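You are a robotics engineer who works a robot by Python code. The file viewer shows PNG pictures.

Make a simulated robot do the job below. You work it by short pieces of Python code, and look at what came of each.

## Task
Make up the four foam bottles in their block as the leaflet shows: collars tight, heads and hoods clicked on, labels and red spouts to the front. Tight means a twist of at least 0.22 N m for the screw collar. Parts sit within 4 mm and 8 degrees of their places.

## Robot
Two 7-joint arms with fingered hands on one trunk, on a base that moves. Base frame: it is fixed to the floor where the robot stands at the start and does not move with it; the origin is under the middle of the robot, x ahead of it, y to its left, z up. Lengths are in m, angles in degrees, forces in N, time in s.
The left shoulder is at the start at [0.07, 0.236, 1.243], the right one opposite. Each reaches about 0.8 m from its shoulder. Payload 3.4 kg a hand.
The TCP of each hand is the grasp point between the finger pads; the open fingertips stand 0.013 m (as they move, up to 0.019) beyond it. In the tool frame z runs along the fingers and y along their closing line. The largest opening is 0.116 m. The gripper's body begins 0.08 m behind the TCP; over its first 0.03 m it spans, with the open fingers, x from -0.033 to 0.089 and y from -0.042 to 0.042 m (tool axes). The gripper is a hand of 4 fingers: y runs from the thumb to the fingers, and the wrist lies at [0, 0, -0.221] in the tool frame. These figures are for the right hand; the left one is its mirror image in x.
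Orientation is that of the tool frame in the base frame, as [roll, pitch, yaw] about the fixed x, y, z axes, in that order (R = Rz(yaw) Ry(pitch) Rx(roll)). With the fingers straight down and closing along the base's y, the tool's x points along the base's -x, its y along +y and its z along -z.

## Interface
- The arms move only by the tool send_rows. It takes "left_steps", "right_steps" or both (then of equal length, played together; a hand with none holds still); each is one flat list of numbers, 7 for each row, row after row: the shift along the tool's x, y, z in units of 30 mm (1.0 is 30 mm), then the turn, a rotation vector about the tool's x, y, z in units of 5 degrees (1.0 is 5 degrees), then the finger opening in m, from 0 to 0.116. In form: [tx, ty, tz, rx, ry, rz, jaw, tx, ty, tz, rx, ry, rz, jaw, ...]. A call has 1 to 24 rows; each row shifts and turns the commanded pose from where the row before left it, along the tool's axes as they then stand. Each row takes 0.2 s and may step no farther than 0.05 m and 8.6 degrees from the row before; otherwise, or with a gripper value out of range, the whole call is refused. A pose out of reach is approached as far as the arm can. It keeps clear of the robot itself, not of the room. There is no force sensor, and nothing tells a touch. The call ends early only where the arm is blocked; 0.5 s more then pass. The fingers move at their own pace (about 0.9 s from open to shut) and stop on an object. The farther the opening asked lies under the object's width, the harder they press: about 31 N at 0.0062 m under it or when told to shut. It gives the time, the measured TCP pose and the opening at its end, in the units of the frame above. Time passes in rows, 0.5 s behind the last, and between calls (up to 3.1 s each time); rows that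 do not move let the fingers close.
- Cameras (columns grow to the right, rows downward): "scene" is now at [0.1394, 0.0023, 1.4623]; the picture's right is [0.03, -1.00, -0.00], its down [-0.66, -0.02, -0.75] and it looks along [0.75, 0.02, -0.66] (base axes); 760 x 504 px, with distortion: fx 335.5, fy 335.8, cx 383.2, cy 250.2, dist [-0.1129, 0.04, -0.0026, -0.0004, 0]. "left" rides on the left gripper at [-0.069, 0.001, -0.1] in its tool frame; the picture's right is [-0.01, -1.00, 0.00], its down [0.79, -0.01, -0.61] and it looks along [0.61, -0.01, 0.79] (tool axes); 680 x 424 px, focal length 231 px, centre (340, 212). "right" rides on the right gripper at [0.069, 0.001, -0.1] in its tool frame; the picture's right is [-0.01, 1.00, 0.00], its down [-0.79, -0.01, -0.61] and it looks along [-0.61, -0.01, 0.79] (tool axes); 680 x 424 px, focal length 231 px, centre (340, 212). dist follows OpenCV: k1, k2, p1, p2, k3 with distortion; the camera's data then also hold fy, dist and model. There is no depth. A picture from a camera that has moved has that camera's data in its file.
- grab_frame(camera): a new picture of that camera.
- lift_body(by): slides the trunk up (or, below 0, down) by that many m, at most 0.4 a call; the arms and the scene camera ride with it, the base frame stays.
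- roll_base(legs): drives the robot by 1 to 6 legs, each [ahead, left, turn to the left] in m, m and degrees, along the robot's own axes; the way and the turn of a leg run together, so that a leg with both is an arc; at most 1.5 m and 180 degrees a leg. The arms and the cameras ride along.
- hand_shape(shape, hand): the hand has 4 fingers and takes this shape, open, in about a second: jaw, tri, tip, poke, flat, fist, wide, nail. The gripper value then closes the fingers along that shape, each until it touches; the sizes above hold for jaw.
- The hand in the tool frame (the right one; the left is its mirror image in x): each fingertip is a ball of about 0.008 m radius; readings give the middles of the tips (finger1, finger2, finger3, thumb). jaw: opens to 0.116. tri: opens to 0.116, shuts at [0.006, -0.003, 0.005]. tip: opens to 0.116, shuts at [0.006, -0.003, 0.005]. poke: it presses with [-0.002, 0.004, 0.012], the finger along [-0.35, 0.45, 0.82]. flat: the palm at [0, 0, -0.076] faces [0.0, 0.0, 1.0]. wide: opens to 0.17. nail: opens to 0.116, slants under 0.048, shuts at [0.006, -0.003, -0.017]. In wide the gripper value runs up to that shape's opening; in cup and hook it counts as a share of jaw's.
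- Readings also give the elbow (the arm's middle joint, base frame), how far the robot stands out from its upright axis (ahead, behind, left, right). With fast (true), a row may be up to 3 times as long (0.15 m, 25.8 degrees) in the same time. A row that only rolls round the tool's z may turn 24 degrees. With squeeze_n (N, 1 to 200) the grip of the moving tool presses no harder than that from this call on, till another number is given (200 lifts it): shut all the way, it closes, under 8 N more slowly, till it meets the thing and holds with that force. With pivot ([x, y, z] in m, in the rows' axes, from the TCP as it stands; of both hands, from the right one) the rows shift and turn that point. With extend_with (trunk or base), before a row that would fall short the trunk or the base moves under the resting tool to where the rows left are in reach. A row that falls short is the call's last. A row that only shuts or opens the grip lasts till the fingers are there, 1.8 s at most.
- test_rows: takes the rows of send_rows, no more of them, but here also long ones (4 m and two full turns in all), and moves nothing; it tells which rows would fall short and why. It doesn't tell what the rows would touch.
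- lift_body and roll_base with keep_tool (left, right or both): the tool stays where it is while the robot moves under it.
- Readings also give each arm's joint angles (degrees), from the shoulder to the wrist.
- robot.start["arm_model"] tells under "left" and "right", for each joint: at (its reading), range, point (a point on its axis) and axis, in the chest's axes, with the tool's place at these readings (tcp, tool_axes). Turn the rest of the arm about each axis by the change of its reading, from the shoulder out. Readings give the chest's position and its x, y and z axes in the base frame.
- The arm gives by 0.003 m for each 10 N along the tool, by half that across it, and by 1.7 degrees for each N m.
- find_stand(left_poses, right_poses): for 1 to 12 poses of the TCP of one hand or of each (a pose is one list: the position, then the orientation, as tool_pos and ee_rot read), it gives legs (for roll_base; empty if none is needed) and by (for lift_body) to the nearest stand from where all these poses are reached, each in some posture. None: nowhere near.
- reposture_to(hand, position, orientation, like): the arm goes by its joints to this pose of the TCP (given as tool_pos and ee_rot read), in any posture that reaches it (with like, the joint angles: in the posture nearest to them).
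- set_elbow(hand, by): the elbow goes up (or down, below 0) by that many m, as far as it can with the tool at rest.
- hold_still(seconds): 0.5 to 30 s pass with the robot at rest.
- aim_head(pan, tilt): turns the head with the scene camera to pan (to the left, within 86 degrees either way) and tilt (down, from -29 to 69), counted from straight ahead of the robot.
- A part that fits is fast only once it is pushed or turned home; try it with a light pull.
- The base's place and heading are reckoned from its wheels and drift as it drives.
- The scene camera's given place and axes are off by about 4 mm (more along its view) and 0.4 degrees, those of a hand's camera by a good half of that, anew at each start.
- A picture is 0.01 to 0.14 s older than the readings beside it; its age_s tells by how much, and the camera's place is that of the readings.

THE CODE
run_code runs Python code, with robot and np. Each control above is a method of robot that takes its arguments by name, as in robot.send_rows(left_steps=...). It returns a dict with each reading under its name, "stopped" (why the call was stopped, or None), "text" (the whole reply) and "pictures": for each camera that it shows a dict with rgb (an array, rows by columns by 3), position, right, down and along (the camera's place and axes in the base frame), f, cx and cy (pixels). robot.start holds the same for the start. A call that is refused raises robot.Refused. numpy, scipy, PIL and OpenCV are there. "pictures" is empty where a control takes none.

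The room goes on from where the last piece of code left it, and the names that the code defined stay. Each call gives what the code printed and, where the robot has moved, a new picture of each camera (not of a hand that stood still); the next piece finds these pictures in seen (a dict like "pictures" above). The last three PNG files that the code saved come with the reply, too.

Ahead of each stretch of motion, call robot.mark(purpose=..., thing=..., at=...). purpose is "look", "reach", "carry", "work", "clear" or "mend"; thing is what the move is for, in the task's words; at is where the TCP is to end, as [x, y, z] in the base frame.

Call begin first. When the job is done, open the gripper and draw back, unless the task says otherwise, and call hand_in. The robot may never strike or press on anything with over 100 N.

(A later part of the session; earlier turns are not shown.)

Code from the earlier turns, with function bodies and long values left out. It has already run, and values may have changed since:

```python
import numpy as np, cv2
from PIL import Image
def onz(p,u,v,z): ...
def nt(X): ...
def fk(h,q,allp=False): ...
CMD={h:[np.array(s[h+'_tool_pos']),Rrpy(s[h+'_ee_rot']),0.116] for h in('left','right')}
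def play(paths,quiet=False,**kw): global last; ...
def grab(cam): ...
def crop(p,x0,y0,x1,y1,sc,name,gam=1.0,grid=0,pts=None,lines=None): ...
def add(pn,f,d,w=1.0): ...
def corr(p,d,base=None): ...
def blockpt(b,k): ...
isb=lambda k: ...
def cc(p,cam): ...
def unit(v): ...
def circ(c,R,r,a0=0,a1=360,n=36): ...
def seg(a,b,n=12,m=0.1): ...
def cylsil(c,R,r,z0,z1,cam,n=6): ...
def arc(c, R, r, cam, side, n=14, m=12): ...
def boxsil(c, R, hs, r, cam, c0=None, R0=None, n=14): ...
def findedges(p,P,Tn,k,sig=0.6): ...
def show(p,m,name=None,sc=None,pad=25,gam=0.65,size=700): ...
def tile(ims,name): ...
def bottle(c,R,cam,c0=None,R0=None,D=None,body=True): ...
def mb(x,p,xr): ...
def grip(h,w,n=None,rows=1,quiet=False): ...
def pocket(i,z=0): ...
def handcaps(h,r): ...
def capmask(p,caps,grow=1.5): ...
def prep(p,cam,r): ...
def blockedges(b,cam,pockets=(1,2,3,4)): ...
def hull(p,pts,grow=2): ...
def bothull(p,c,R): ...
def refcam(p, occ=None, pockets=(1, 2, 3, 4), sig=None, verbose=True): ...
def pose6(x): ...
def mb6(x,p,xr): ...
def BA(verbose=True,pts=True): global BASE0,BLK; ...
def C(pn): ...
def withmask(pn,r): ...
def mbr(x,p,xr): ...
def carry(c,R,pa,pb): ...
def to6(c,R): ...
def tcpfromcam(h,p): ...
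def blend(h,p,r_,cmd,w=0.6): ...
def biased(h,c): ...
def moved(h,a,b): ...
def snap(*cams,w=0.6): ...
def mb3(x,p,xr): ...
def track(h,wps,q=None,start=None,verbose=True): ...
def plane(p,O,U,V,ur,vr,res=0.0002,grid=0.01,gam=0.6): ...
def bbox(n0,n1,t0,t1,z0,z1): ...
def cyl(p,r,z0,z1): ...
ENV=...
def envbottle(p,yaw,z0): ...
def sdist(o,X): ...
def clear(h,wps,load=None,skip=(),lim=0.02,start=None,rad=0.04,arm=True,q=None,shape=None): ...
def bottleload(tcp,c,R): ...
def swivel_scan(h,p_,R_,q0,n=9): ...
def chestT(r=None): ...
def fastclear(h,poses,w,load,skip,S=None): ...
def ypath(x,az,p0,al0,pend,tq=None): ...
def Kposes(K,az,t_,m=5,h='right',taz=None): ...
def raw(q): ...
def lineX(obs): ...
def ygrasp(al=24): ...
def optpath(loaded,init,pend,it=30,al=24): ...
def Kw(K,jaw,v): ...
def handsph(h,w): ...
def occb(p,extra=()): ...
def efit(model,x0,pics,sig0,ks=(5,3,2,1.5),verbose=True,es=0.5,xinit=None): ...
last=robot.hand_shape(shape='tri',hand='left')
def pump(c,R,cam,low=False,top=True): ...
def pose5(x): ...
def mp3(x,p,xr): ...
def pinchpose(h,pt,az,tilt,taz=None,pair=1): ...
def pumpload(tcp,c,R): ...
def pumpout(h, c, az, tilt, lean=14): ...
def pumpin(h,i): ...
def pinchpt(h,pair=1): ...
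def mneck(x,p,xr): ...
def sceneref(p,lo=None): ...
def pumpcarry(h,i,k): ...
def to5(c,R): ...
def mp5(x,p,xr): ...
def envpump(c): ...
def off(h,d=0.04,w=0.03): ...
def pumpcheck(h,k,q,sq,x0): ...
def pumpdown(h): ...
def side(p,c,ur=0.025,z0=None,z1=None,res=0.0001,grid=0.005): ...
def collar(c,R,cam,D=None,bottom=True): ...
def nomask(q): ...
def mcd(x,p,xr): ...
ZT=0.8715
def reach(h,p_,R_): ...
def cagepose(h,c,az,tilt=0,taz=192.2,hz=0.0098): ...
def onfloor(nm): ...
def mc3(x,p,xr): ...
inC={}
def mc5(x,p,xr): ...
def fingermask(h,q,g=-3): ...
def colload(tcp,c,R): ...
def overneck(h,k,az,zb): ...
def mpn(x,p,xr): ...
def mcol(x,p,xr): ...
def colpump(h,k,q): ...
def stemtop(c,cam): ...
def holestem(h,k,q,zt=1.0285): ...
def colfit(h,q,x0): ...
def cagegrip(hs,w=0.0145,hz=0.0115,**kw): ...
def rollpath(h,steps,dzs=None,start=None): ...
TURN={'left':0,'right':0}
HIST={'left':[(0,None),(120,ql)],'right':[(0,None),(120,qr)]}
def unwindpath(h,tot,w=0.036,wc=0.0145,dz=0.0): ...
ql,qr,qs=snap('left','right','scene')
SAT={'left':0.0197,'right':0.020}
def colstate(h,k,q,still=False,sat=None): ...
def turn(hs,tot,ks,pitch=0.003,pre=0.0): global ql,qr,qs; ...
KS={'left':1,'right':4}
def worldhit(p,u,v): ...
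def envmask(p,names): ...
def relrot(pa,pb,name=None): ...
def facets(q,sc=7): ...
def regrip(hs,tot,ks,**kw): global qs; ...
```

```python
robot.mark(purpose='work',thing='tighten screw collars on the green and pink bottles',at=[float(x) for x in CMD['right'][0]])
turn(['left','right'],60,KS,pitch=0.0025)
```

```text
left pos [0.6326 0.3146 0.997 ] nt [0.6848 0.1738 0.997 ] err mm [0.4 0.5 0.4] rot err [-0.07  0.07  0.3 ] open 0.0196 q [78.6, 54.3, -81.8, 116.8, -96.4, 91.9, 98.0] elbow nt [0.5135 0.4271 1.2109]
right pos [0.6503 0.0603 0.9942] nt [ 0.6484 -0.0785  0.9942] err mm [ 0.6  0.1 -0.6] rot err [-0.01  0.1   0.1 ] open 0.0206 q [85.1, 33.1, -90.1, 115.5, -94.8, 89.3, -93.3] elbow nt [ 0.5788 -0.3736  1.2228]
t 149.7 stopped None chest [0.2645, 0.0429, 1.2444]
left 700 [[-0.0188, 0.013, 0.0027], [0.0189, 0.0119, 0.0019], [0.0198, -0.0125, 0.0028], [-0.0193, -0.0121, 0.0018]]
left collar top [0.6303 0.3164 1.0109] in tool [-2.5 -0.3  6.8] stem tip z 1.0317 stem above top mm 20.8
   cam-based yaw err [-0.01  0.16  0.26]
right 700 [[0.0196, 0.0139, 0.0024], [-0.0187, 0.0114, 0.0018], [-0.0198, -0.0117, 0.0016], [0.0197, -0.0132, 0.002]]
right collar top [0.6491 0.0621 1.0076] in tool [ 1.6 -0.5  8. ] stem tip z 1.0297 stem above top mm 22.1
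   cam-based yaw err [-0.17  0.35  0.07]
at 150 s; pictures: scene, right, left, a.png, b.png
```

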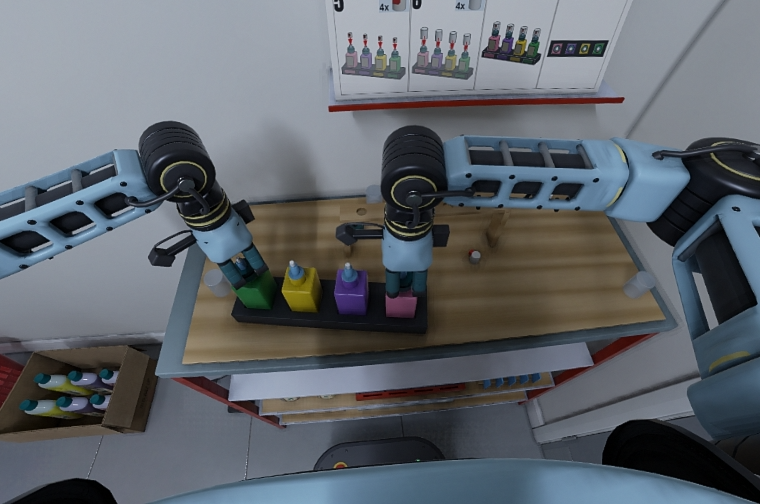

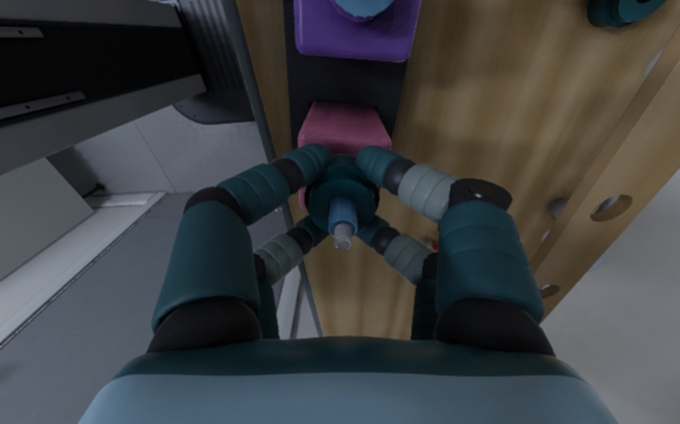

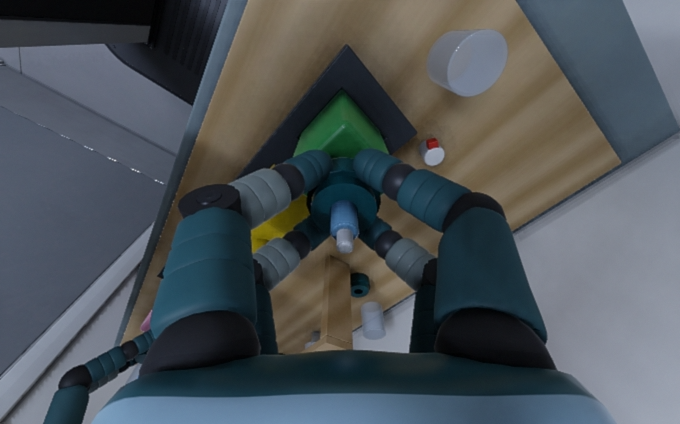

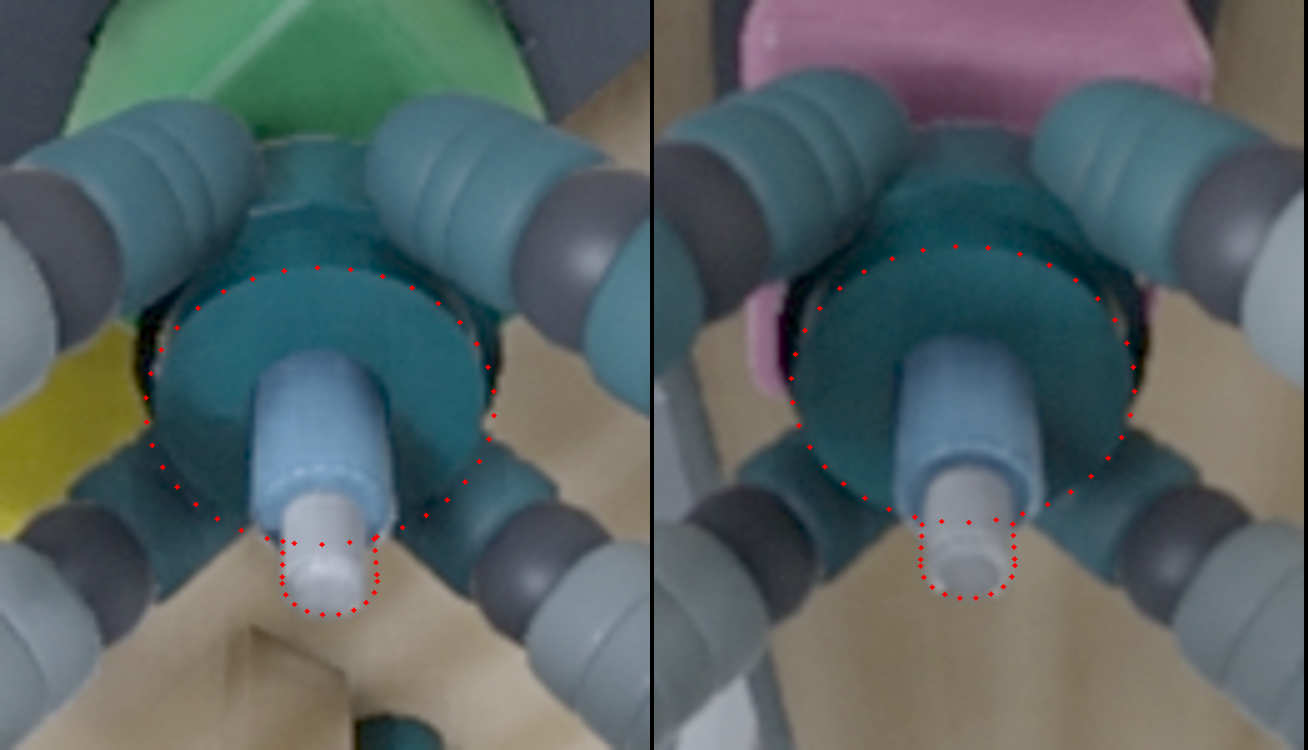

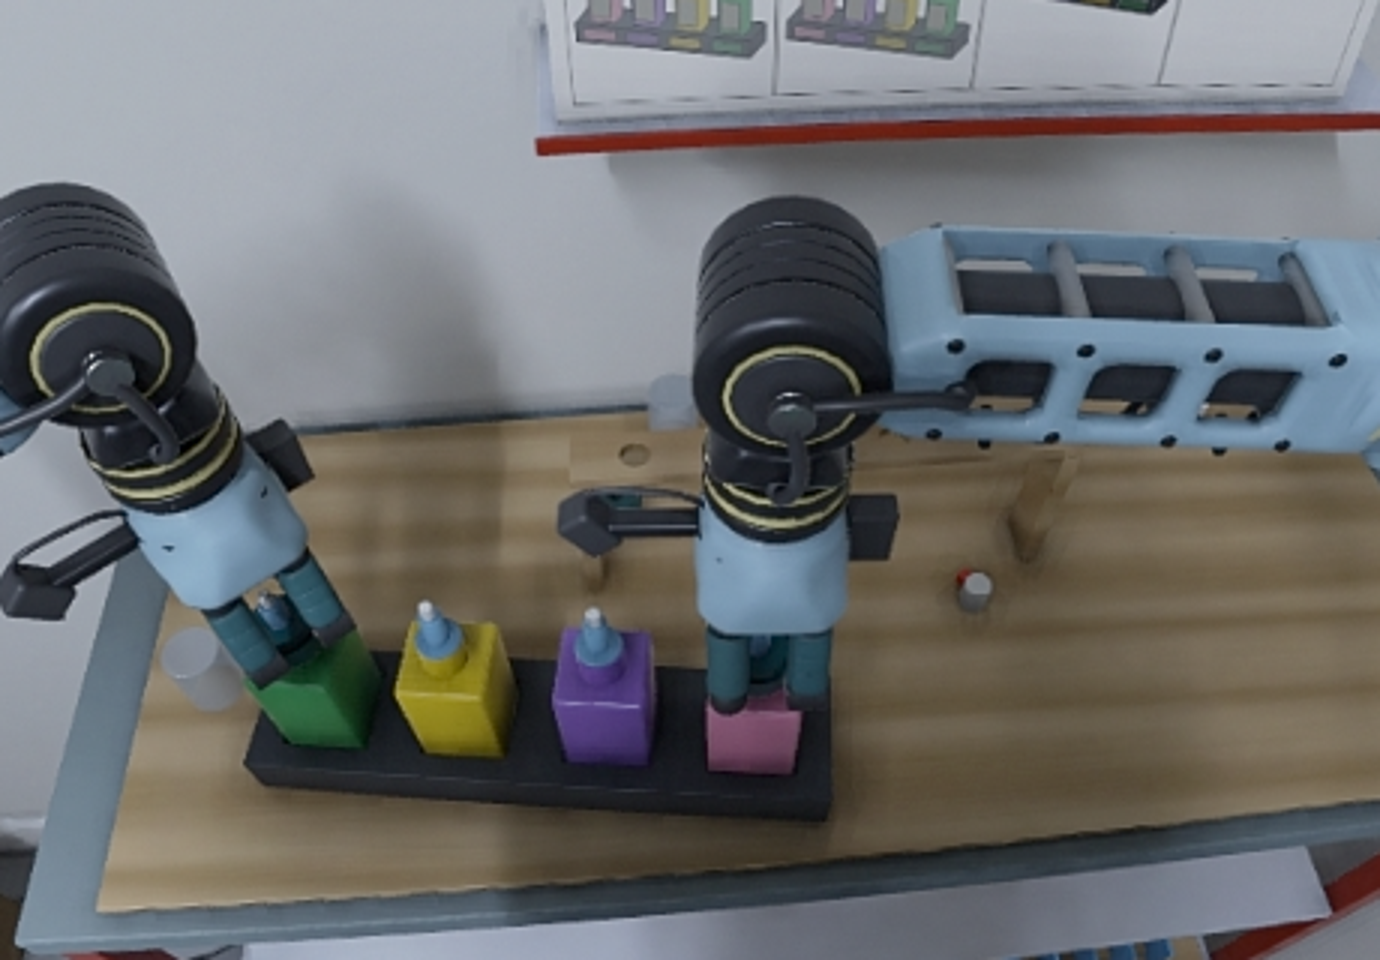

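```python
inC['left']=((CMD['left'][0]+[0,0,-0.0103],np.eye(3)),HIST['left'][-1][1]);SAT['left']=0.0223
turn(['left','right'],60,KS,pitch=0.0025)
for h in('left','right'):
    H=HIST[h];relrot(H[1][1],H[-1][1]);relrot(H[5][1],H[-1][1])
```

```text
left pos [0.6313 0.3138 0.997 ] nt [0.6834 0.1733 0.997 ] err mm [-0.9 -0.3  0.9] rot err [-0.18  0.14  0.9 ] open 0.0193 q [80.0, 54.5, -84.0, 116.6, -96.0, 90.5, 38.4] elbow nt [0.5124 0.4289 1.2203]
right pos [0.6487 0.0594 0.9938] nt [ 0.6466 -0.079   0.9938] err mm [-1.  -0.8 -0.6] rot err [-0.13  0.16  1.6 ] open 0.0201 q [83.6, 33.0, -89.3, 115.5, -96.0, 90.0, -34.9] elbow nt [ 0.5786 -0.3716  1.2215]
t 151.3 stopped None chest [0.2638, 0.0425, 1.2464]
left 760 [[-0.0188, 0.013, 0.0027], [0.0189, 0.0119, 0.0019], [0.0185, -0.0145, 0.0031], [-0.0205, -0.0121, 0.0019]]
left collar top [0.6321 0.3153 1.0076] in tool [-1.3 -0.1  9.6] stem tip z 1.0300 stem above top mm 22.4
   cam-based yaw err [-0.18  0.1   0.86]
right 760 [[0.0186, 0.013, 0.0027], [-0.0184, 0.0118, 0.0028], [-0.0193, -0.012, 0.0022], [0.0184, -0.0144, 0.0018]]
right collar top [0.65   0.0608 1.0065] in tool [ 0.8 -0.2  8.7] stem tip z 1.0283 stem above top mm 21.9
   cam-based yaw err [-0.27  0.27  1.77]
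  relrot n 59 dpos mm [-1.2 -0.8 -3.2] drot deg [0.33 0.13 0.83] sd yaw 0.01
  relrot n 45 dpos mm [-1.6 -0.3 -1.6] drot deg [ 0.   -0.13  0.78] sd yaw 0.01
  relrot n 18 dpos mm [-0.8  1.3 -6.3] drot deg [-0.04 -0.27  1.07] sd yaw 0.05
  relrot n 17 dpos mm [-2.7  1.1 -2.1] drot deg [-0.27 -0.24  1.54] sd yaw 0.03
at 151 s; pictures: scene, right, left, a.png, b.png
```

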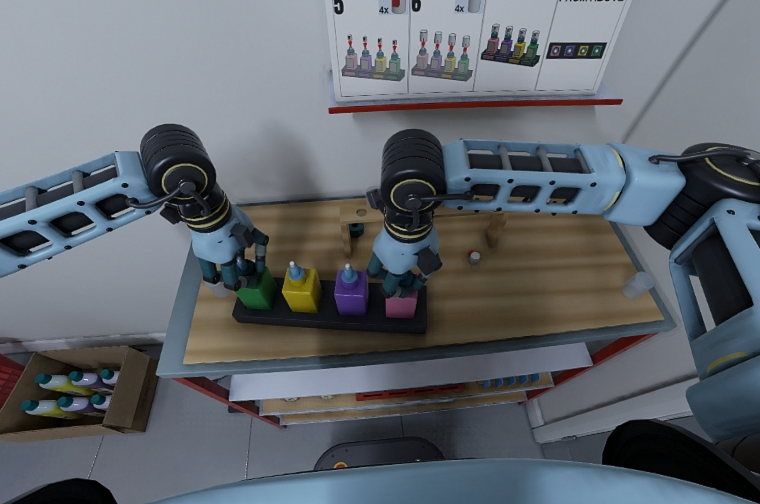

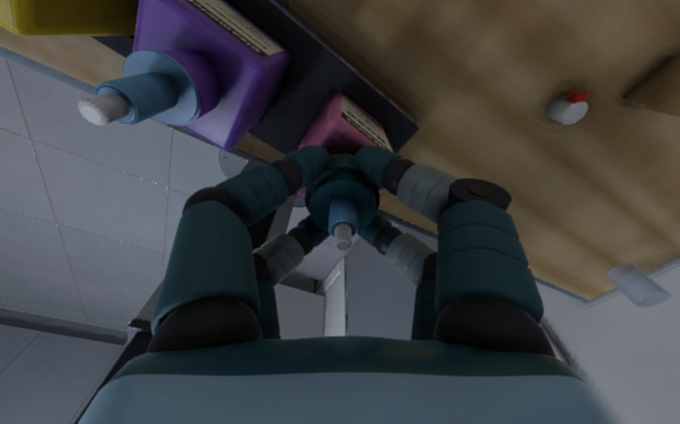

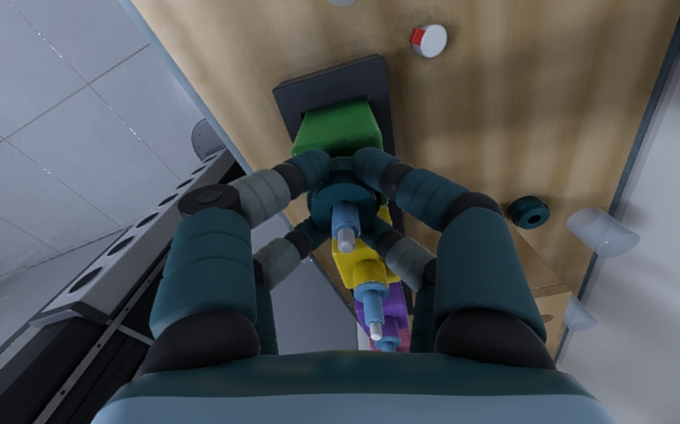

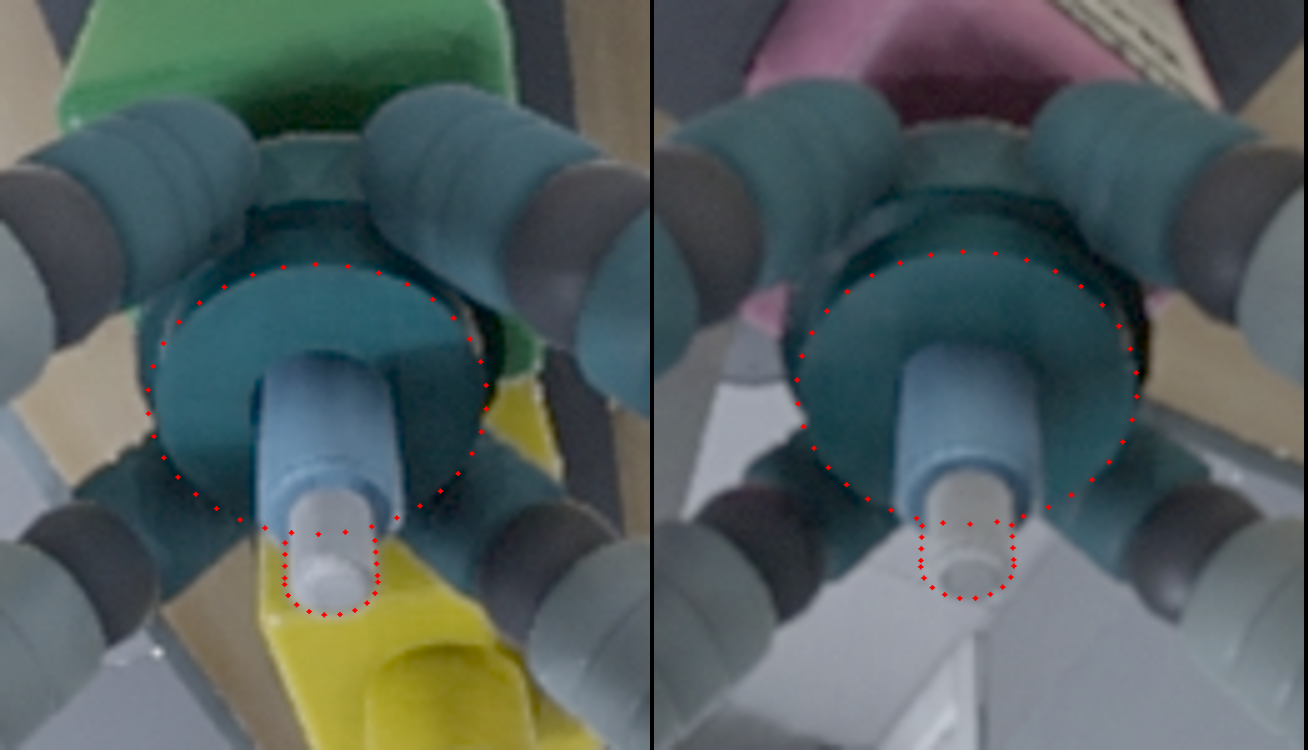

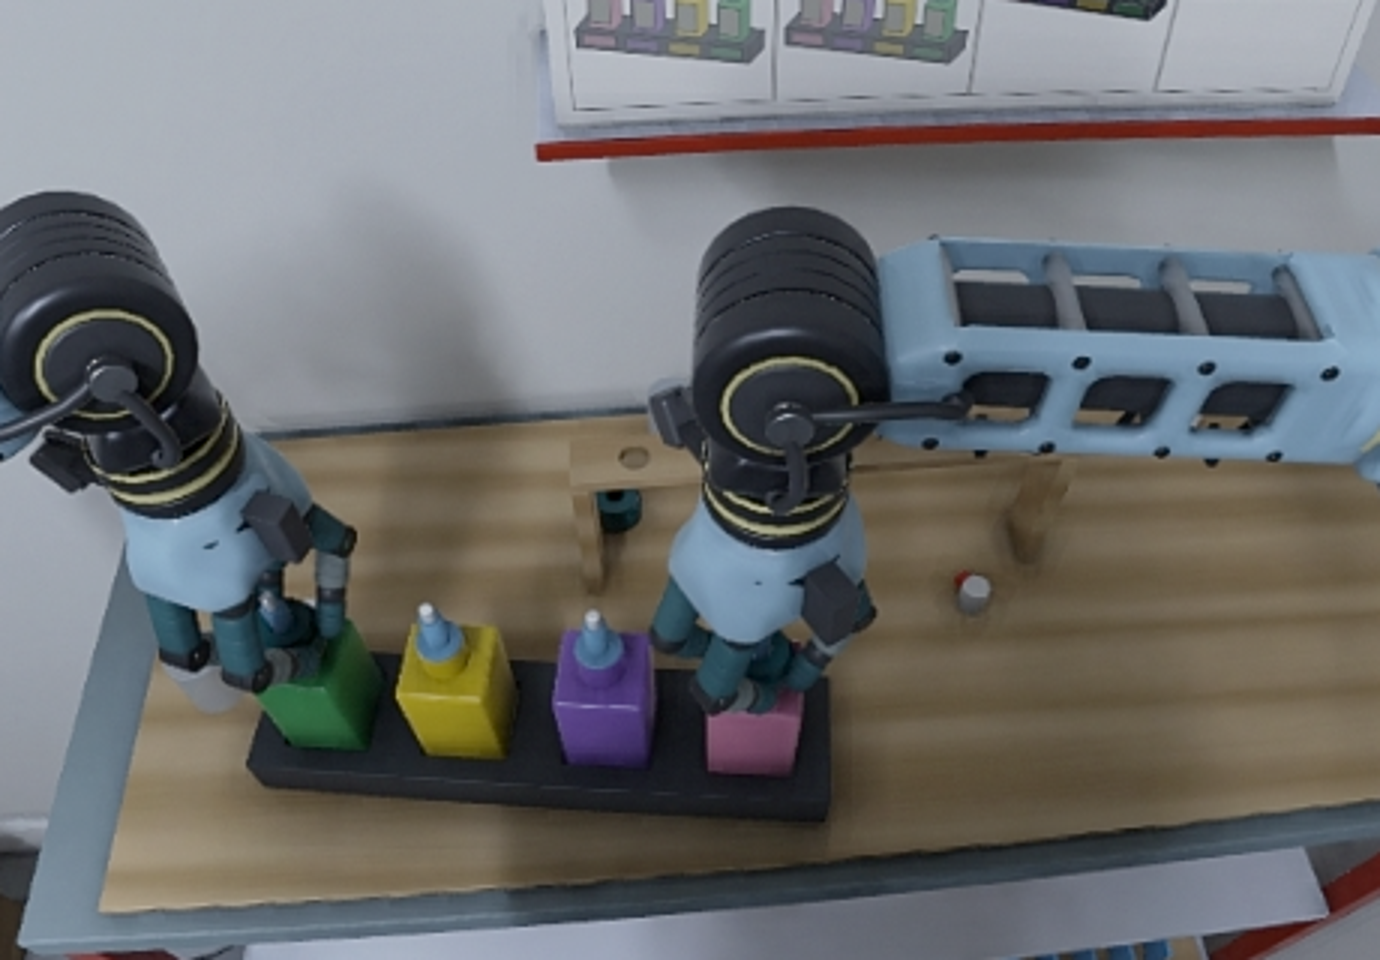

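```python
for k in(1,4):
    c=CMD['left' if k==1 else 'right'][0];ENV['C%d'%k]=[('cyl',np.r_[c[:2],0.9925],0.0184,0.007),('cyl',np.r_[c[:2],0.996],0.016,0.0105)]
def search(h,nm,kind,hz,w,tilts,azs=np.arange(-180,180,10),tazs=np.arange(0,360,15),skip=(),top=12):
    c=onfloor(nm);out=[]
    for tilt in tilts:
        for taz in (tazs if tilt else[0]):
            ps=[];key=[]
            for az in azs:
                if kind==0: p_,R_=cagepose(h,c,az,tilt,taz,hz)
                else: p_,R_=pinchpose(h,c+[0,0,hz],az,tilt,taz,kind)
                tips=np.array([[x,y,0.0045] for x in(-.019,.019) for y in(-(w/2+.008),w/2+.008)])@R_.T+p_
                if tips[:,2].min()<ZT+0.0088 or reach(h,p_,R_)>0.565: continue
                ps.append((p_,R_));key.append((az,tilt,taz,round(tips[:,2].min()-ZT-0.008,4),round(reach(h,p_,R_),3)))
            if ps:
                d=fastclear(h,ps,w,None,('table',nm)+tuple(skip))
                out+=[(round(x*1000,1),)+tuple(float(y) for y in k) for x,k in zip(d,key)]
    out.sort(reverse=True);print(nm,'kind',kind);[print('  ',o) for o in out[:top]];return out
oB0=search('left','colB',0,0.0125,0.036,[0,4,7,10],top=5)
oB1=search('left','colB',1,0.0115,0.047,[0,4,8,12,16,20,25,30])
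oB2=search('left','colB',-1,0.0115,0.047,[0,4,8,12,16,20,25,30])
```

```text
colB kind 0
   (np.float64(-3.7), 20.0, 7.0, 120.0, 0.001, 0.563)
   (np.float64(-5.8), 30.0, 7.0, 120.0, 0.0013, 0.563)
   (np.float64(-5.8), 10.0, 4.0, 165.0, 0.0025, 0.564)
   (np.float64(-6.4), 10.0, 4.0, 180.0, 0.0029, 0.565)
   (np.float64(-7.4), 20.0, 4.0, 165.0, 0.0024, 0.564)
colB kind 1
   (np.float64(-8.9), 110.0, 16.0, 105.0, 0.0027, 0.564)
   (np.float64(-9.1), 170.0, 12.0, 150.0, 0.0013, 0.555)
   (np.float64(-9.4), 110.0, 20.0, 105.0, 0.0026, 0.56)
   (np.float64(-9.6), 150.0, 12.0, 135.0, 0.0018, 0.56)
   (np.float64(-10.3), 130.0, 12.0, 120.0, 0.0024, 0.564)
   (np.float64(-10.5), 160.0, 12.0, 150.0, 0.0024, 0.555)
   (np.float64(-11.4), 110.0, 30.0, 105.0, 0.0021, 0.552)
   (np.float64(-11.9), 70.0, 4.0, 135.0, 0.0015, 0.564)
   (np.float64(-12.0), -160.0, 12.0, 180.0, 0.0013, 0.551)
   (np.float64(-12.0), -170.0, 12.0, 210.0, 0.0013, 0.563)
   (np.float64(-12.2), 140.0, 12.0, 135.0, 0.0029, 0.558)
   (np.float64(-12.2), -80.0, 4.0, 225.0, 0.0017, 0.564)
colB kind -1
   (np.float64(-2.1), 30.0, 8.0, 180.0, 0.0013, 0.564)
   (np.float64(-3.1), 10.0, 12.0, 210.0, 0.0013, 0.563)
   (np.float64(-3.5), 10.0, 12.0, 180.0, 0.0024, 0.552)
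   (np.float64(-3.9), 20.0, 12.0, 180.0, 0.0013, 0.551)
   (np.float64(-4.2), 10.0, 12.0, 195.0, 0.0029, 0.556)
   (np.float64(-5.4), 20.0, 12.0, 210.0, 0.0024, 0.562)
   (np.float64(-5.8), 0.0, 12.0, 165.0, 0.0018, 0.552)
   (np.float64(-6.6), 20.0, 12.0, 195.0, 0.0029, 0.555)
   (np.float64(-6.6), -10.0, 12.0, 150.0, 0.0013, 0.555)
   (np.float64(-7.9), 40.0, 8.0, 195.0, 0.0016, 0.564)
   (np.float64(-8.2), 0.0, 12.0, 180.0, 0.0035, 0.553)
   (np.float64(-8.8), 0.0, 12.0, 195.0, 0.0018, 0.557)
at 151 s; pictures: none, as the robot has not moved
```

```python
def search(h,nm,kind,hz,w,tilts,azs=np.arange(-180,180,10),tazs=np.arange(0,360,15),skip=(),top=12,rmax=0.565):
    c=onfloor(nm);out=[]
    for tilt in tilts:
        for taz in (tazs if tilt else[0]):
            ps=[];key=[]
            for az in azs:
                if kind==0: p_,R_=cagepose(h,c,az,tilt,taz,hz)
                else: p_,R_=pinchpose(h,c+[0,0,hz],az,tilt,taz,kind)
                tips=np.array([[x,y,0.0045] for x in(-.019,.019) for y in(-(w/2+.008),w/2+.008)])@R_.T+p_
                if tips[:,2].min()<ZT+0.0088 or reach(h,p_,R_)>rmax: continue
                ps.append((p_,R_));key.append((az,tilt,taz,round(tips[:,2].min()-ZT-0.008,4),round(reach(h,p_,R_),3)))
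            if ps:
                d=fastclear(h,ps,w,None,('table',nm)+tuple(skip))
                out+=[(round(float(x)*1000,1),)+tuple(float(y) for y in k) for x,k in zip(d,key)]
    out.sort(reverse=True);print(nm,'kind',kind);[print('  ',o) for o in out[:top]];return out
oB0=search('left','colB',0,0.0125,0.036,[0,4,7,10],top=8,rmax=0.7)
oB1=search('left','colB',1,0.0115,0.047,[0,4,8,12,16,20,25,30],rmax=0.7)
oB2=search('left','colB',-1,0.0115,0.047,[0,4,8,12,16,20,25,30],rmax=0.7)
print([o for o in oB1 if o[-1]<0.58][:5]);print([o for o in oB2 if o[-1]<0.58][:5]);print([o for o in oB0 if o[-1]<0.58][:5])
print(robot.start['arm_model']['left'])
```

```text
colB kind 0
   (6.9, 10.0, 4.0, 15.0, 0.003, 0.593)
   (6.7, 10.0, 4.0, 0.0, 0.0029, 0.595)
   (6.6, 10.0, 4.0, 30.0, 0.0026, 0.591)
   (6.1, 10.0, 4.0, 345.0, 0.0025, 0.595)
   (5.8, 10.0, 4.0, 45.0, 0.0024, 0.588)
   (5.2, 10.0, 4.0, 330.0, 0.0023, 0.594)
   (5.2, 0.0, 7.0, 345.0, 0.0014, 0.607)
   (4.8, 20.0, 7.0, 45.0, 0.0011, 0.595)
colB kind 1
   (5.7, 0.0, 16.0, 15.0, 0.0013, 0.618)
   (4.9, 0.0, 16.0, 0.0, 0.0035, 0.622)
   (4.1, 140.0, 4.0, 45.0, 0.0011, 0.605)
   (3.0, 140.0, 4.0, 60.0, 0.0013, 0.601)
   (2.4, -10.0, 16.0, 0.0, 0.002, 0.622)
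   (2.2, 130.0, 4.0, 30.0, 0.0009, 0.606)
   (2.1, 0.0, 16.0, 345.0, 0.0013, 0.624)
   (1.5, 140.0, 4.0, 75.0, 0.0015, 0.597)
   (1.4, 130.0, 4.0, 45.0, 0.0013, 0.603)
   (1.3, 150.0, 4.0, 105.0, 0.0019, 0.59)
   (1.2, 150.0, 4.0, 90.0, 0.0016, 0.594)
   (0.6, 150.0, 4.0, 75.0, 0.0014, 0.598)
colB kind -1
   (7.2, -20.0, 4.0, 75.0, 0.0013, 0.599)
   (7.0, -20.0, 4.0, 90.0, 0.0014, 0.595)
   (6.9, -30.0, 4.0, 330.0, 0.0008, 0.612)
   (6.3, -10.0, 4.0, 255.0, 0.0013, 0.598)
   (6.3, -30.0, 4.0, 60.0, 0.0013, 0.602)
   (5.9, -10.0, 4.0, 120.0, 0.0018, 0.588)
   (5.7, -20.0, 0.0, 0.0, 0.0035, 0.598)
   (5.6, -20.0, 4.0, 60.0, 0.0009, 0.603)
   (5.2, -20.0, 4.0, 105.0, 0.0017, 0.591)
   (5.1, -10.0, 4.0, 270.0, 0.0009, 0.602)
   (4.9, -10.0, 4.0, 135.0, 0.0022, 0.585)
   (4.8, -30.0, 4.0, 75.0, 0.0014, 0.598)
[(-2.0, 160.0, 8.0, 135.0, 0.0016, 0.573), (-2.4, 150.0, 8.0, 120.0, 0.0013, 0.577), (-5.2, 160.0, 8.0, 150.0, 0.0027, 0.569), (-5.6, 140.0, 8.0, 120.0, 0.002, 0.576), (-5.7, 150.0, 8.0, 135.0, 0.0024, 0.572)]
[(4.4, 40.0, 4.0, 135.0, 0.0013, 0.579), (2.7, 40.0, 4.0, 150.0, 0.0014, 0.577), (1.3, 30.0, 4.0, 165.0, 0.0019, 0.578), (1.3, 30.0, 4.0, 150.0, 0.0016, 0.579), (1.2, 40.0, 4.0, 165.0, 0.0017, 0.576)]
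[(2.6, 10.0, 7.0, 90.0, 0.001, 0.575), (1.5, 10.0, 4.0, 90.0, 0.0025, 0.577), (0.9, 20.0, 4.0, 90.0, 0.0023, 0.577), (0.1, 10.0, 0.0, 0.0, 0.0045, 0.579), (-0.2, 20.0, 7.0, 105.0, 0.0011, 0.569)]
{'at': [111.33, 47.33, -79.89, 113.43, -65.63, 106.99, -18.77], 'range': [[-66.0, 170.0], [-23.0, 147.0], [-147.0, 147.0], [2.0, 144.0], [-164.0, 164.0], [-115.0, 115.0], [-172.0, 172.0]], 'point': [[0.0663, 0.1692, 0.0003], [0.0663, 0.2361, 0.0003], [0.1181, 0.2965, 0.0207], [0.2563, 0.4181, 0.0805], [0.3097, 0.342, 0.1205], [0.3733, 0.1553, 0.1813], [0.3736, 0.1552, 0.1263]], 'axis': [[0.0, -1.0, 0.0], [-0.3665, 0.0, 0.9304], [-0.6306, -0.7352, -0.2484], [0.4809, -0.119, -0.8687], [-0.3081, 0.9046, -0.2945], [0.9462, 0.3237, 0.0045], [-0.005, 0.0008, 1.0]], 'slides': [False, False, False, False, False, False, False], 'tcp': [0.3744, 0.1551, -0.0401], 'tool_axes': [[-1.0, -0.002, -0.005], [-0.002, 1.0, -0.0008], [0.005, -0.0008, -1.0]]}
at 151 s; pictures: none, as the robot has not moved
```

```python
def search2(h,nm,kinds,hzs,w,tilts,azs,tazs=np.arange(0,360,15),skip=()):
    c=onfloor(nm);out=[];S=handsph(h,w)
    for kind in kinds:
      for hz in hzs:
        for tilt in tilts:
            ps=[];key=[]
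            for taz in (tazs if tilt else[0]):
                for az in azs:
                    if kind==0: p_,R_=cagepose(h,c,az,tilt,taz,hz)
                    else: p_,R_=pinchpose(h,c+[0,0,hz],az,tilt,taz,kind)
                    tips=np.array([[x,y,0.0045] for x in(-.019,.019) for y in(-(w/2+.008),w/2+.008)])@R_.T+p_
                    if tips[:,2].min()<ZT+0.0088: continue
                    if kind and abs(R_[2,1])>np.sin(np.radians(12)): continue
                    wr=nt(p_-R_[:,2]*0.221)
                    ps.append((p_,R_));key.append((kind,hz,az,tilt,taz,*wr))
            if ps:
                d=fastclear(h,ps,w,None,('table',nm)+tuple(skip),S)
                out+=[(x*1000,)+k for x,k in zip(d,key)]
    return np.array(out)
def best(o,h,dt=0,dz=0,dn=0,rmax=0.565,top=3,lab=''):
    sh=np.array([0.333+dn,(0.22 if h=='left' else -0.252)+dt,1.243+dz]);r_=np.linalg.norm(o[:,6:9]-sh,axis=1);m=r_<rmax
    i=np.argsort(-o[m,0])[:top]
    for a,b in zip(o[m][i],r_[m][i]): print('  ',lab,h,'clear %.1f kind %d hz %.4f az %d tilt %d taz %d reach %.3f'%(*a[:6],b))
    if not m.any(): print('  ',lab,h,'none')
import time;t0=time.time()
AZ=np.arange(-180,180,10);SR={}
SR['colB','left']=search2('left','colB',[0],[0.0115,0.0125],0.036,[0,2,4,6,8],AZ)
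SR['colC','right']=search2('right','colC',[0],[0.0115,0.0125],0.036,[0,2,4,6,8],AZ)
hd=lambda s:np.r_[np.arange(s-35,s+36,7),np.arange(s+145,s+216,7)]
for h in('left','right'):
    SR['headC',h]=search2(h,'headC',[1,-1],[0.012],0.028,[0,4,8,12,16,20,25,30,35],hd(12),skip=('colB','colC'))
SR['headD','right']=search2('right','headD',[1,-1],[0.012],0.028,[0,4,8,12,16,20,25,30,35,45],hd(12),skip=('colB','colC'))
print(time.time()-t0)
for dt,dz in((0,0),(0,-0.08),(-0.06,-0.05),(-0.1,-0.05)):
    print('dt',dt,'dz',dz)
    for k,o in SR.items(): best(o,k[1],dt,dz,lab=k[0],top=2)
```

```text
18.93451476097107
dt 0 dz 0
   colB left clear -3.0 kind 0 hz 0.0125 az 20 tilt 6 taz 120 reach 0.563
   colB left clear -3.1 kind 0 hz 0.0125 az 10 tilt 6 taz 120 reach 0.563
   colC right clear 11.7 kind 0 hz 0.0115 az 60 tilt 8 taz 240 reach 0.561
   colC right clear 11.7 kind 0 hz 0.0115 az -150 tilt 8 taz 210 reach 0.550
   headC left none
   headC right clear 7.4 kind 1 hz 0.0120 az -23 tilt 4 taz 195 reach 0.551
   headC right clear 7.3 kind 1 hz 0.0120 az -23 tilt 4 taz 180 reach 0.552
   headD right clear 17.9 kind 1 hz 0.0120 az 192 tilt 45 taz 195 reach 0.513
   headD right clear 17.9 kind -1 hz 0.0120 az 12 tilt 45 taz 195 reach 0.513
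dt 0 dz -0.08
   colB left clear 2.3 kind 0 hz 0.0125 az 20 tilt 6 taz 90 reach 0.561
   colB left clear 2.2 kind 0 hz 0.0125 az 10 tilt 6 taz 90 reach 0.561
   colC right clear 11.7 kind 0 hz 0.0115 az -150 tilt 8 taz 210 reach 0.536
   colC right clear 11.7 kind 0 hz 0.0115 az -120 tilt 8 taz 240 reach 0.547
   headC left none
   headC right clear 7.4 kind 1 hz 0.0120 az -23 tilt 4 taz 195 reach 0.537
   headC right clear 7.3 kind 1 hz 0.0120 az -23 tilt 4 taz 180 reach 0.538
   headD right clear 17.9 kind 1 hz 0.0120 az 192 tilt 45 taz 195 reach 0.490
   headD right clear 17.9 kind -1 hz 0.0120 az 12 tilt 45 taz 195 reach 0.490
dt -0.06 dz -0.05
   colB left clear 7.0 kind 0 hz 0.0125 az 10 tilt 6 taz 60 reach 0.558
   colB left clear 6.9 kind 0 hz 0.0115 az 10 tilt 4 taz 15 reach 0.562
   colC right clear 11.7 kind 0 hz 0.0115 az -150 tilt 8 taz 210 reach 0.533
   colC right clear 11.7 kind 0 hz 0.0115 az -120 tilt 8 taz 240 reach 0.542
   headC left clear -6.2 kind 1 hz 0.0120 az 164 tilt 35 taz 150 reach 0.563
   headC left clear -6.7 kind 1 hz 0.0120 az 157 tilt 35 taz 150 reach 0.562
   headC right clear 7.4 kind 1 hz 0.0120 az -23 tilt 4 taz 195 reach 0.552
   headC right clear 7.3 kind 1 hz 0.0120 az -23 tilt 4 taz 180 reach 0.554
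   headD right clear 17.9 kind -1 hz 0.0120 az 12 tilt 45 taz 195 reach 0.473
   headD right clear 17.9 kind 1 hz 0.0120 az 192 tilt 45 taz 195 reach 0.473
dt -0.1 dz -0.05
   colB left clear 7.0 kind 0 hz 0.0125 az 10 tilt 6 taz 60 reach 0.549
   colB left clear 6.9 kind 0 hz 0.0115 az 10 tilt 4 taz 15 reach 0.552
   colC right clear 11.7 kind 0 hz 0.0115 az -120 tilt 8 taz 240 reach 0.540
   colC right clear 11.7 kind 0 hz 0.0115 az 60 tilt 8 taz 240 reach 0.540
   headC left clear -2.1 kind 1 hz 0.0120 az 192 tilt 30 taz 180 reach 0.558
   headC left clear -6.2 kind 1 hz 0.0120 az 164 tilt 35 taz 150 reach 0.544
   headC right clear 7.4 kind 1 hz 0.0120 az -23 tilt 4 taz 195 reach 0.563
   headC right clear 7.3 kind 1 hz 0.0120 az -23 tilt 4 taz 180 reach 0.565
   headD right clear 19.5 kind -1 hz 0.0120 az 220 tilt 4 taz 240 reach 0.565
   headD right clear 19.1 kind -1 hz 0.0120 az 164 tilt 8 taz 255 reach 0.561
at 151 s; pictures: none, as the robot has not moved
```

```python
SK=('colB','colC','headA','headB','headC','headD');t0=time.time()
for nm,hs in(('hoodB',['left','right']),('hoodC',['right']),('hoodD',['right'])):
    for h in hs:
        SR[nm+'c',h]=search2(h,nm,[0],[0.03],0.036,[0,5,10,15,20],AZ,skip=SK)
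        SR[nm+'p',h]=search2(h,nm,[1,-1],[0.034],0.046,[0,8,16,24,32,40],AZ,skip=SK)
print(time.time()-t0)
for dt,dz in((0,0),(0,-0.08),(-0.06,-0.05),(-0.1,-0.05)):
    print('dt',dt,'dz',dz)
    for k,o in SR.items():
        if k[0].startswith('hood'): best(o,k[1],dt,dz,lab=k[0],top=2)
```

```text
24.920464038848877
dt 0 dz 0
   hoodBc left none
   hoodBp left clear 7.8 kind 1 hz 0.0340 az -20 tilt 24 taz 150 reach 0.559
   hoodBp left clear 6.9 kind 1 hz 0.0340 az -30 tilt 24 taz 150 reach 0.560
   hoodBc right clear -0.9 kind 0 hz 0.0300 az 50 tilt 20 taz 195 reach 0.561
   hoodBc right clear -1.5 kind 0 hz 0.0300 az 50 tilt 20 taz 210 reach 0.558
   hoodBp right clear 8.0 kind 1 hz 0.0340 az 50 tilt 24 taz 240 reach 0.543
   hoodBp right clear 7.1 kind -1 hz 0.0340 az -130 tilt 32 taz 240 reach 0.527
   hoodCc right clear 0.3 kind 0 hz 0.0300 az 50 tilt 20 taz 195 reach 0.524
   hoodCc right clear 0.0 kind 0 hz 0.0300 az 50 tilt 20 taz 180 reach 0.526
   hoodCp right clear 9.3 kind -1 hz 0.0340 az -130 tilt 24 taz 240 reach 0.533
   hoodCp right clear 9.2 kind 1 hz 0.0340 az 50 tilt 24 taz 240 reach 0.533
   hoodDc right clear 51.7 kind 0 hz 0.0300 az 100 tilt 20 taz 135 reach 0.382
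   hoodDc right clear 51.6 kind 0 hz 0.0300 az 100 tilt 20 taz 120 reach 0.390
   hoodDp right clear 69.7 kind -1 hz 0.0340 az 100 tilt 24 taz 120 reach 0.373
   hoodDp right clear 69.6 kind -1 hz 0.0340 az 100 tilt 32 taz 120 reach 0.360
dt 0 dz -0.08
   hoodBc left none
   hoodBp left clear 7.8 kind 1 hz 0.0340 az -20 tilt 24 taz 150 reach 0.545
   hoodBp left clear 6.9 kind 1 hz 0.0340 az -30 tilt 24 taz 150 reach 0.546
   hoodBc right clear -0.9 kind 0 hz 0.0300 az 50 tilt 20 taz 195 reach 0.548
   hoodBc right clear -1.2 kind 0 hz 0.0300 az 50 tilt 20 taz 180 reach 0.557
   hoodBp right clear 8.0 kind 1 hz 0.0340 az 50 tilt 24 taz 240 reach 0.528
   hoodBp right clear 7.1 kind -1 hz 0.0340 az -130 tilt 32 taz 240 reach 0.509
   hoodCc right clear 0.8 kind 0 hz 0.0300 az 170 tilt 20 taz 255 reach 0.555
   hoodCc right clear 0.3 kind 0 hz 0.0300 az 50 tilt 20 taz 195 reach 0.510
   hoodCp right clear 9.3 kind -1 hz 0.0340 az -130 tilt 24 taz 240 reach 0.517
   hoodCp right clear 9.2 kind 1 hz 0.0340 az 50 tilt 24 taz 240 reach 0.517
   hoodDc right clear 51.7 kind 0 hz 0.0300 az 100 tilt 20 taz 135 reach 0.363
   hoodDc right clear 51.6 kind 0 hz 0.0300 az 100 tilt 20 taz 120 reach 0.371
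   hoodDp right clear 69.7 kind -1 hz 0.0340 az 100 tilt 24 taz 120 reach 0.351
   hoodDp right clear 69.6 kind -1 hz 0.0340 az 100 tilt 32 taz 120 reach 0.334
dt -0.06 dz -0.05
   hoodBc left clear -0.9 kind 0 hz 0.0300 az 50 tilt 20 taz 195 reach 0.558
   hoodBc left clear -1.2 kind 0 hz 0.0300 az 50 tilt 20 taz 180 reach 0.553
   hoodBp left clear 7.8 kind 1 hz 0.0340 az -20 tilt 24 taz 150 reach 0.530
   hoodBp left clear 6.9 kind 1 hz 0.0340 az -30 tilt 24 taz 150 reach 0.531
   hoodBc right none
   hoodBp right clear 8.0 kind 1 hz 0.0340 az 50 tilt 24 taz 240 reach 0.549
   hoodBp right clear 7.1 kind -1 hz 0.0340 az -130 tilt 32 taz 240 reach 0.530
   hoodCc right clear 0.8 kind 0 hz 0.0300 az 170 tilt 20 taz 255 reach 0.555
   hoodCc right clear 0.3 kind 0 hz 0.0300 az 50 tilt 20 taz 195 reach 0.518
   hoodCp right clear 9.3 kind -1 hz 0.0340 az -130 tilt 24 taz 240 reach 0.517
   hoodCp right clear 9.2 kind 1 hz 0.0340 az 50 tilt 24 taz 240 reach 0.517
   hoodDc right clear 51.7 kind 0 hz 0.0300 az 100 tilt 20 taz 135 reach 0.332
   hoodDc right clear 51.6 kind 0 hz 0.0300 az 100 tilt 20 taz 120 reach 0.342
   hoodDp right clear 69.7 kind -1 hz 0.0340 az 100 tilt 24 taz 120 reach 0.327
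   hoodDp right clear 69.6 kind -1 hz 0.0340 az 100 tilt 32 taz 120 reach 0.315
dt -0.1 dz -0.05
   hoodBc left clear -0.0 kind 0 hz 0.0300 az -150 tilt 20 taz 135 reach 0.560
   hoodBc left clear -0.9 kind 0 hz 0.0300 az 50 tilt 20 taz 195 reach 0.544
   hoodBp left clear 7.8 kind 1 hz 0.0340 az -20 tilt 24 taz 150 reach 0.521
   hoodBp left clear 6.9 kind 1 hz 0.0340 az -30 tilt 24 taz 150 reach 0.522
   hoodBc right none
   hoodBp right clear 8.0 kind 1 hz 0.0340 az 50 tilt 24 taz 240 reach 0.564
   hoodBp right clear 7.1 kind -1 hz 0.0340 az -130 tilt 32 taz 240 reach 0.543
   hoodCc right clear 0.8 kind 0 hz 0.0300 az 170 tilt 20 taz 255 reach 0.557
   hoodCc right clear 0.3 kind 0 hz 0.0300 az 50 tilt 20 taz 195 reach 0.525
   hoodCp right clear 9.3 kind -1 hz 0.0340 az -130 tilt 24 taz 240 reach 0.518
   hoodCp right clear 9.2 kind 1 hz 0.0340 az 50 tilt 24 taz 240 reach 0.518
   hoodDc right clear 51.7 kind 0 hz 0.0300 az 100 tilt 20 taz 135 reach 0.312
   hoodDc right clear 51.6 kind 0 hz 0.0300 az 100 tilt 20 taz 120 reach 0.324
   hoodDp right clear 69.7 kind -1 hz 0.0340 az 100 tilt 24 taz 120 reach 0.312
   hoodDp right clear 69.6 kind -1 hz 0.0340 az 100 tilt 32 taz 120 reach 0.303
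at 151 s; pictures: none, as the robot has not moved
```

```python
qs=snap('scene')[0]
crop(qs,180,330,600,504,3,'a.png',0.7,grid=20)
q1=HIST['right'][7][1];q2=HIST['left'][-1][1]
tile([crop(q1,380,0,680,220,3,None,0.6,grid=20),crop(q2,100,60,300,260,3,None,0.6,grid=20)],'b.png')
print(qs['position'],nt(qs['position']),nt(np.r_[last['robot x, y, heading'][:2],0]),last['stands out'])
```

```text
[0.3821 0.0587 1.4534] [ 0.3859 -0.0233  1.4534] [ 0.2661 -0.0157  0.    ] [0.482, 0.263, 0.507, 0.419]
at 151 s; pictures: a.png, b.png
```

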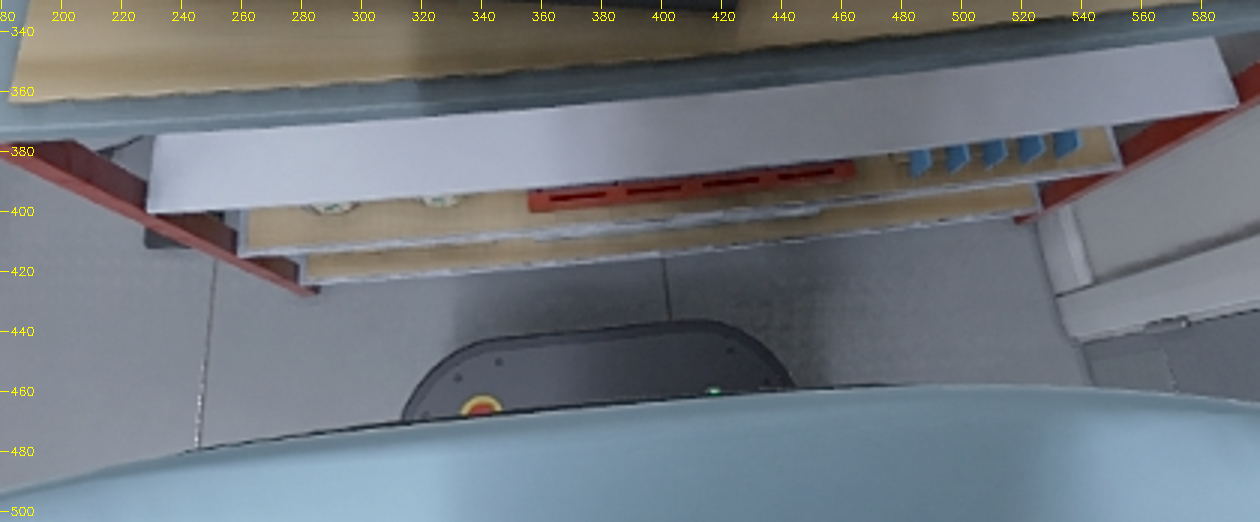

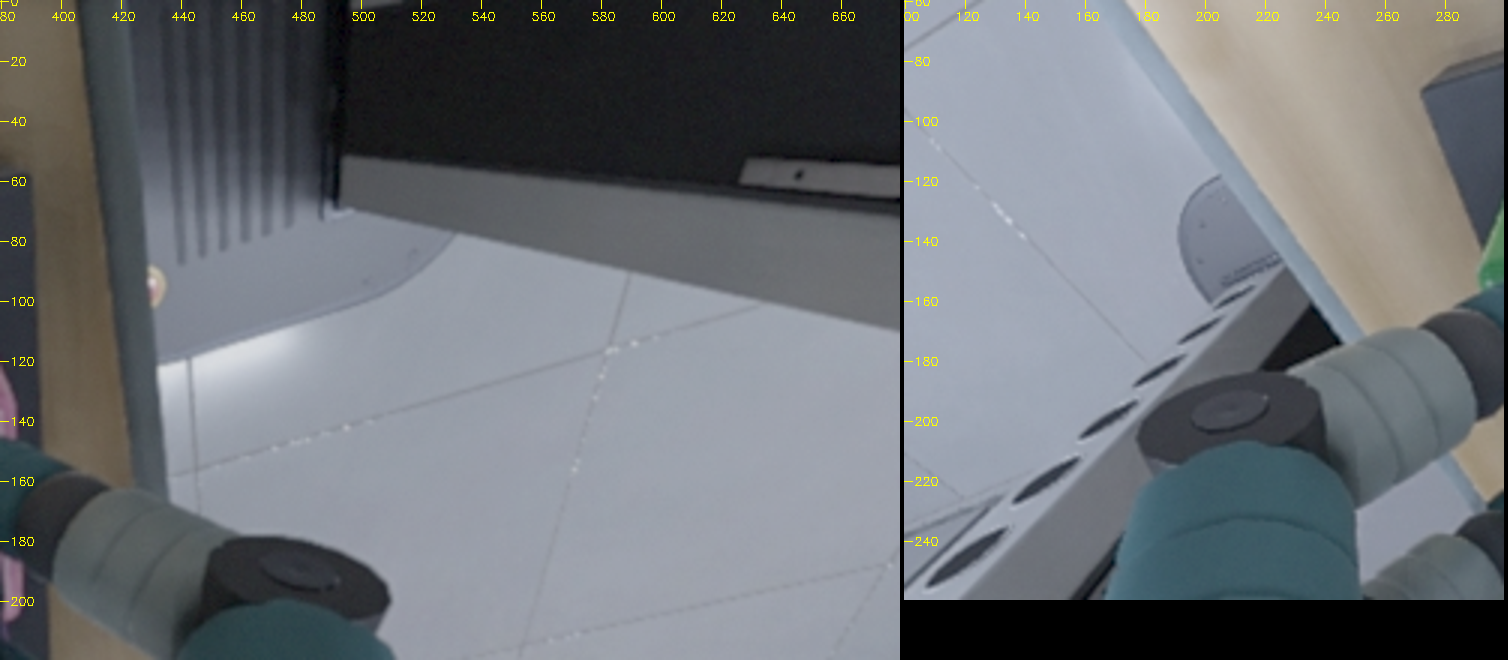

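```python
for z in(0.15,0.2,0.25,0.3): print('base front z',z,nt(onz(qs,380,438,z)))
print('shelf leg feet',nt(onz(qs,283,427,0)),nt(onz(qs,519,403,0)))
for z in(0.0,0.05,0.1,0.15,0.25): print('lowest shelf front z',z,nt(onz(qs,380,416.5,z)),nt(onz(qs,281,423.5,z)),nt(onz(qs,525,399.5,z)))
for z in(0.3,0.35,0.4,0.45): print('2nd shelf z',z,nt(onz(qs,380,405,z)),nt(onz(qs,260,415,z)),nt(onz(qs,553,386,z)))
for z in(0.55,0.6,0.65,0.7): print('3rd shelf z',z,nt(onz(qs,380,387,z)),nt(onz(qs,229,400,z)),nt(onz(qs,591,365,z)))
print('top front',nt(onz(qs,380,363.5,0.87)),nt(onz(qs,380,363.5,0.84)))
```

```text
base front z 0.15 [ 0.4945 -0.0237  0.15  ]
base front z 0.2 [ 0.4903 -0.0237  0.2   ]
base front z 0.25 [ 0.4862 -0.0236  0.25  ]
base front z 0.3 [ 0.482  -0.0236  0.3   ]
shelf leg feet [0.5761 0.3579 0.    ] [ 0.5765 -0.6072  0.    ]
lowest shelf front z 0.0 [ 0.5866 -0.0305  0.    ] [0.5898 0.3667 0.    ] [ 0.587  -0.6367  0.    ]
lowest shelf front z 0.05 [ 0.5797 -0.0302  0.05  ] [0.5828 0.3533 0.05  ] [ 0.5801 -0.6156  0.05  ]
lowest shelf front z 0.1 [ 0.5728 -0.03    0.1   ] [0.5758 0.3399 0.1   ] [ 0.5731 -0.5945  0.1   ]
lowest shelf front z 0.15 [ 0.5659 -0.0298  0.15  ] [0.5687 0.3264 0.15  ] [ 0.5662 -0.5734  0.15  ]
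lowest shelf front z 0.25 [ 0.5521 -0.0293  0.25  ] [0.5547 0.2996 0.25  ] [ 0.5524 -0.5312  0.25  ]
2nd shelf z 0.3 [ 0.5803 -0.032   0.3   ] [0.5776 0.3561 0.3   ] [ 0.5758 -0.6204  0.3   ]
2nd shelf z 0.35 [ 0.5719 -0.0316  0.35  ] [0.5693 0.3397 0.35  ] [ 0.5676 -0.5945  0.35  ]
2nd shelf z 0.4 [ 0.5635 -0.0313  0.4   ] [0.561  0.3232 0.4   ] [ 0.5593 -0.5686  0.4   ]
2nd shelf z 0.45 [ 0.5551 -0.0309  0.45  ] [0.5527 0.3068 0.45  ] [ 0.5511 -0.5427  0.45  ]
3rd shelf z 0.55 [ 0.5829 -0.0339  0.55  ] [0.5775 0.359  0.55  ] [ 0.5752 -0.6196  0.55  ]
3rd shelf z 0.6 [ 0.572  -0.0334  0.6   ] [0.5669 0.3379 0.6   ] [ 0.5647 -0.5866  0.6   ]
3rd shelf z 0.65 [ 0.5611 -0.0328  0.65  ] [0.5563 0.3167 0.65  ] [ 0.5542 -0.5536  0.65  ]
3rd shelf z 0.7 [ 0.5502 -0.0322  0.7   ] [0.5457 0.2955 0.7   ] [ 0.5438 -0.5206  0.7   ]
top front [ 0.553  -0.0336  0.87  ] [ 0.5616 -0.0341  0.84  ]
at 151 s; pictures: none, as the robot has not moved
```

```python
def armframes(h,q=None):
    q=np.array(q if q is not None else last[h+'_joint angles']);T,p,a=fk(h,q,True);C=chestT()
    return (C@T),p@C[:3,:3].T+C[:3,3],a@C[:3,:3].T
def Rz2(a):
    x=np.cross(a,[0,0,1.]);x/=np.linalg.norm(x);return np.array([x,np.cross(a,x),a]).T
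L=[]
for h in('left','right'):
    T,p,a=armframes(h);wr=CMD[h][0]-CMD[h][1][:,2]*0.221;print(h,'wrist',wr,p[5],'j6 axis',a[5],'j5 axis',a[4])
    for s in(-0.04,0.04):
        c=circ(wr+a[5]*s,Rz2(a[5]),0.048,n=40)[0];L.append(np.vstack([c,c[:1]]))
    L.append(np.array([wr-a[5]*0.06,wr+a[5]*0.06]));L.append(np.array([wr,p[3]]))
tile([crop(qs,60,90,260,250,4,None,0.6,grid=20,lines=L),crop(qs,350,90,550,250,4,None,0.6,grid=20,lines=L)],'a.png')
tile([crop(qs,60,90,260,250,4,None,0.6,grid=20),crop(qs,350,90,550,250,4,None,0.6,grid=20)],'b.png')
```

```text
left wrist [0.6322 0.3141 1.2171] [0.629  0.3148 1.2185] j6 axis [ 0.7601  0.6498 -0.0019] j5 axis [-0.6498  0.76   -0.0117]
right wrist [0.6497 0.0602 1.2154] [0.6466 0.0606 1.2156] j6 axis [-0.9965 -0.0831  0.0003] j5 axis [-0.0831  0.9965 -0.0034]
at 151 s; pictures: a.png, b.png
```

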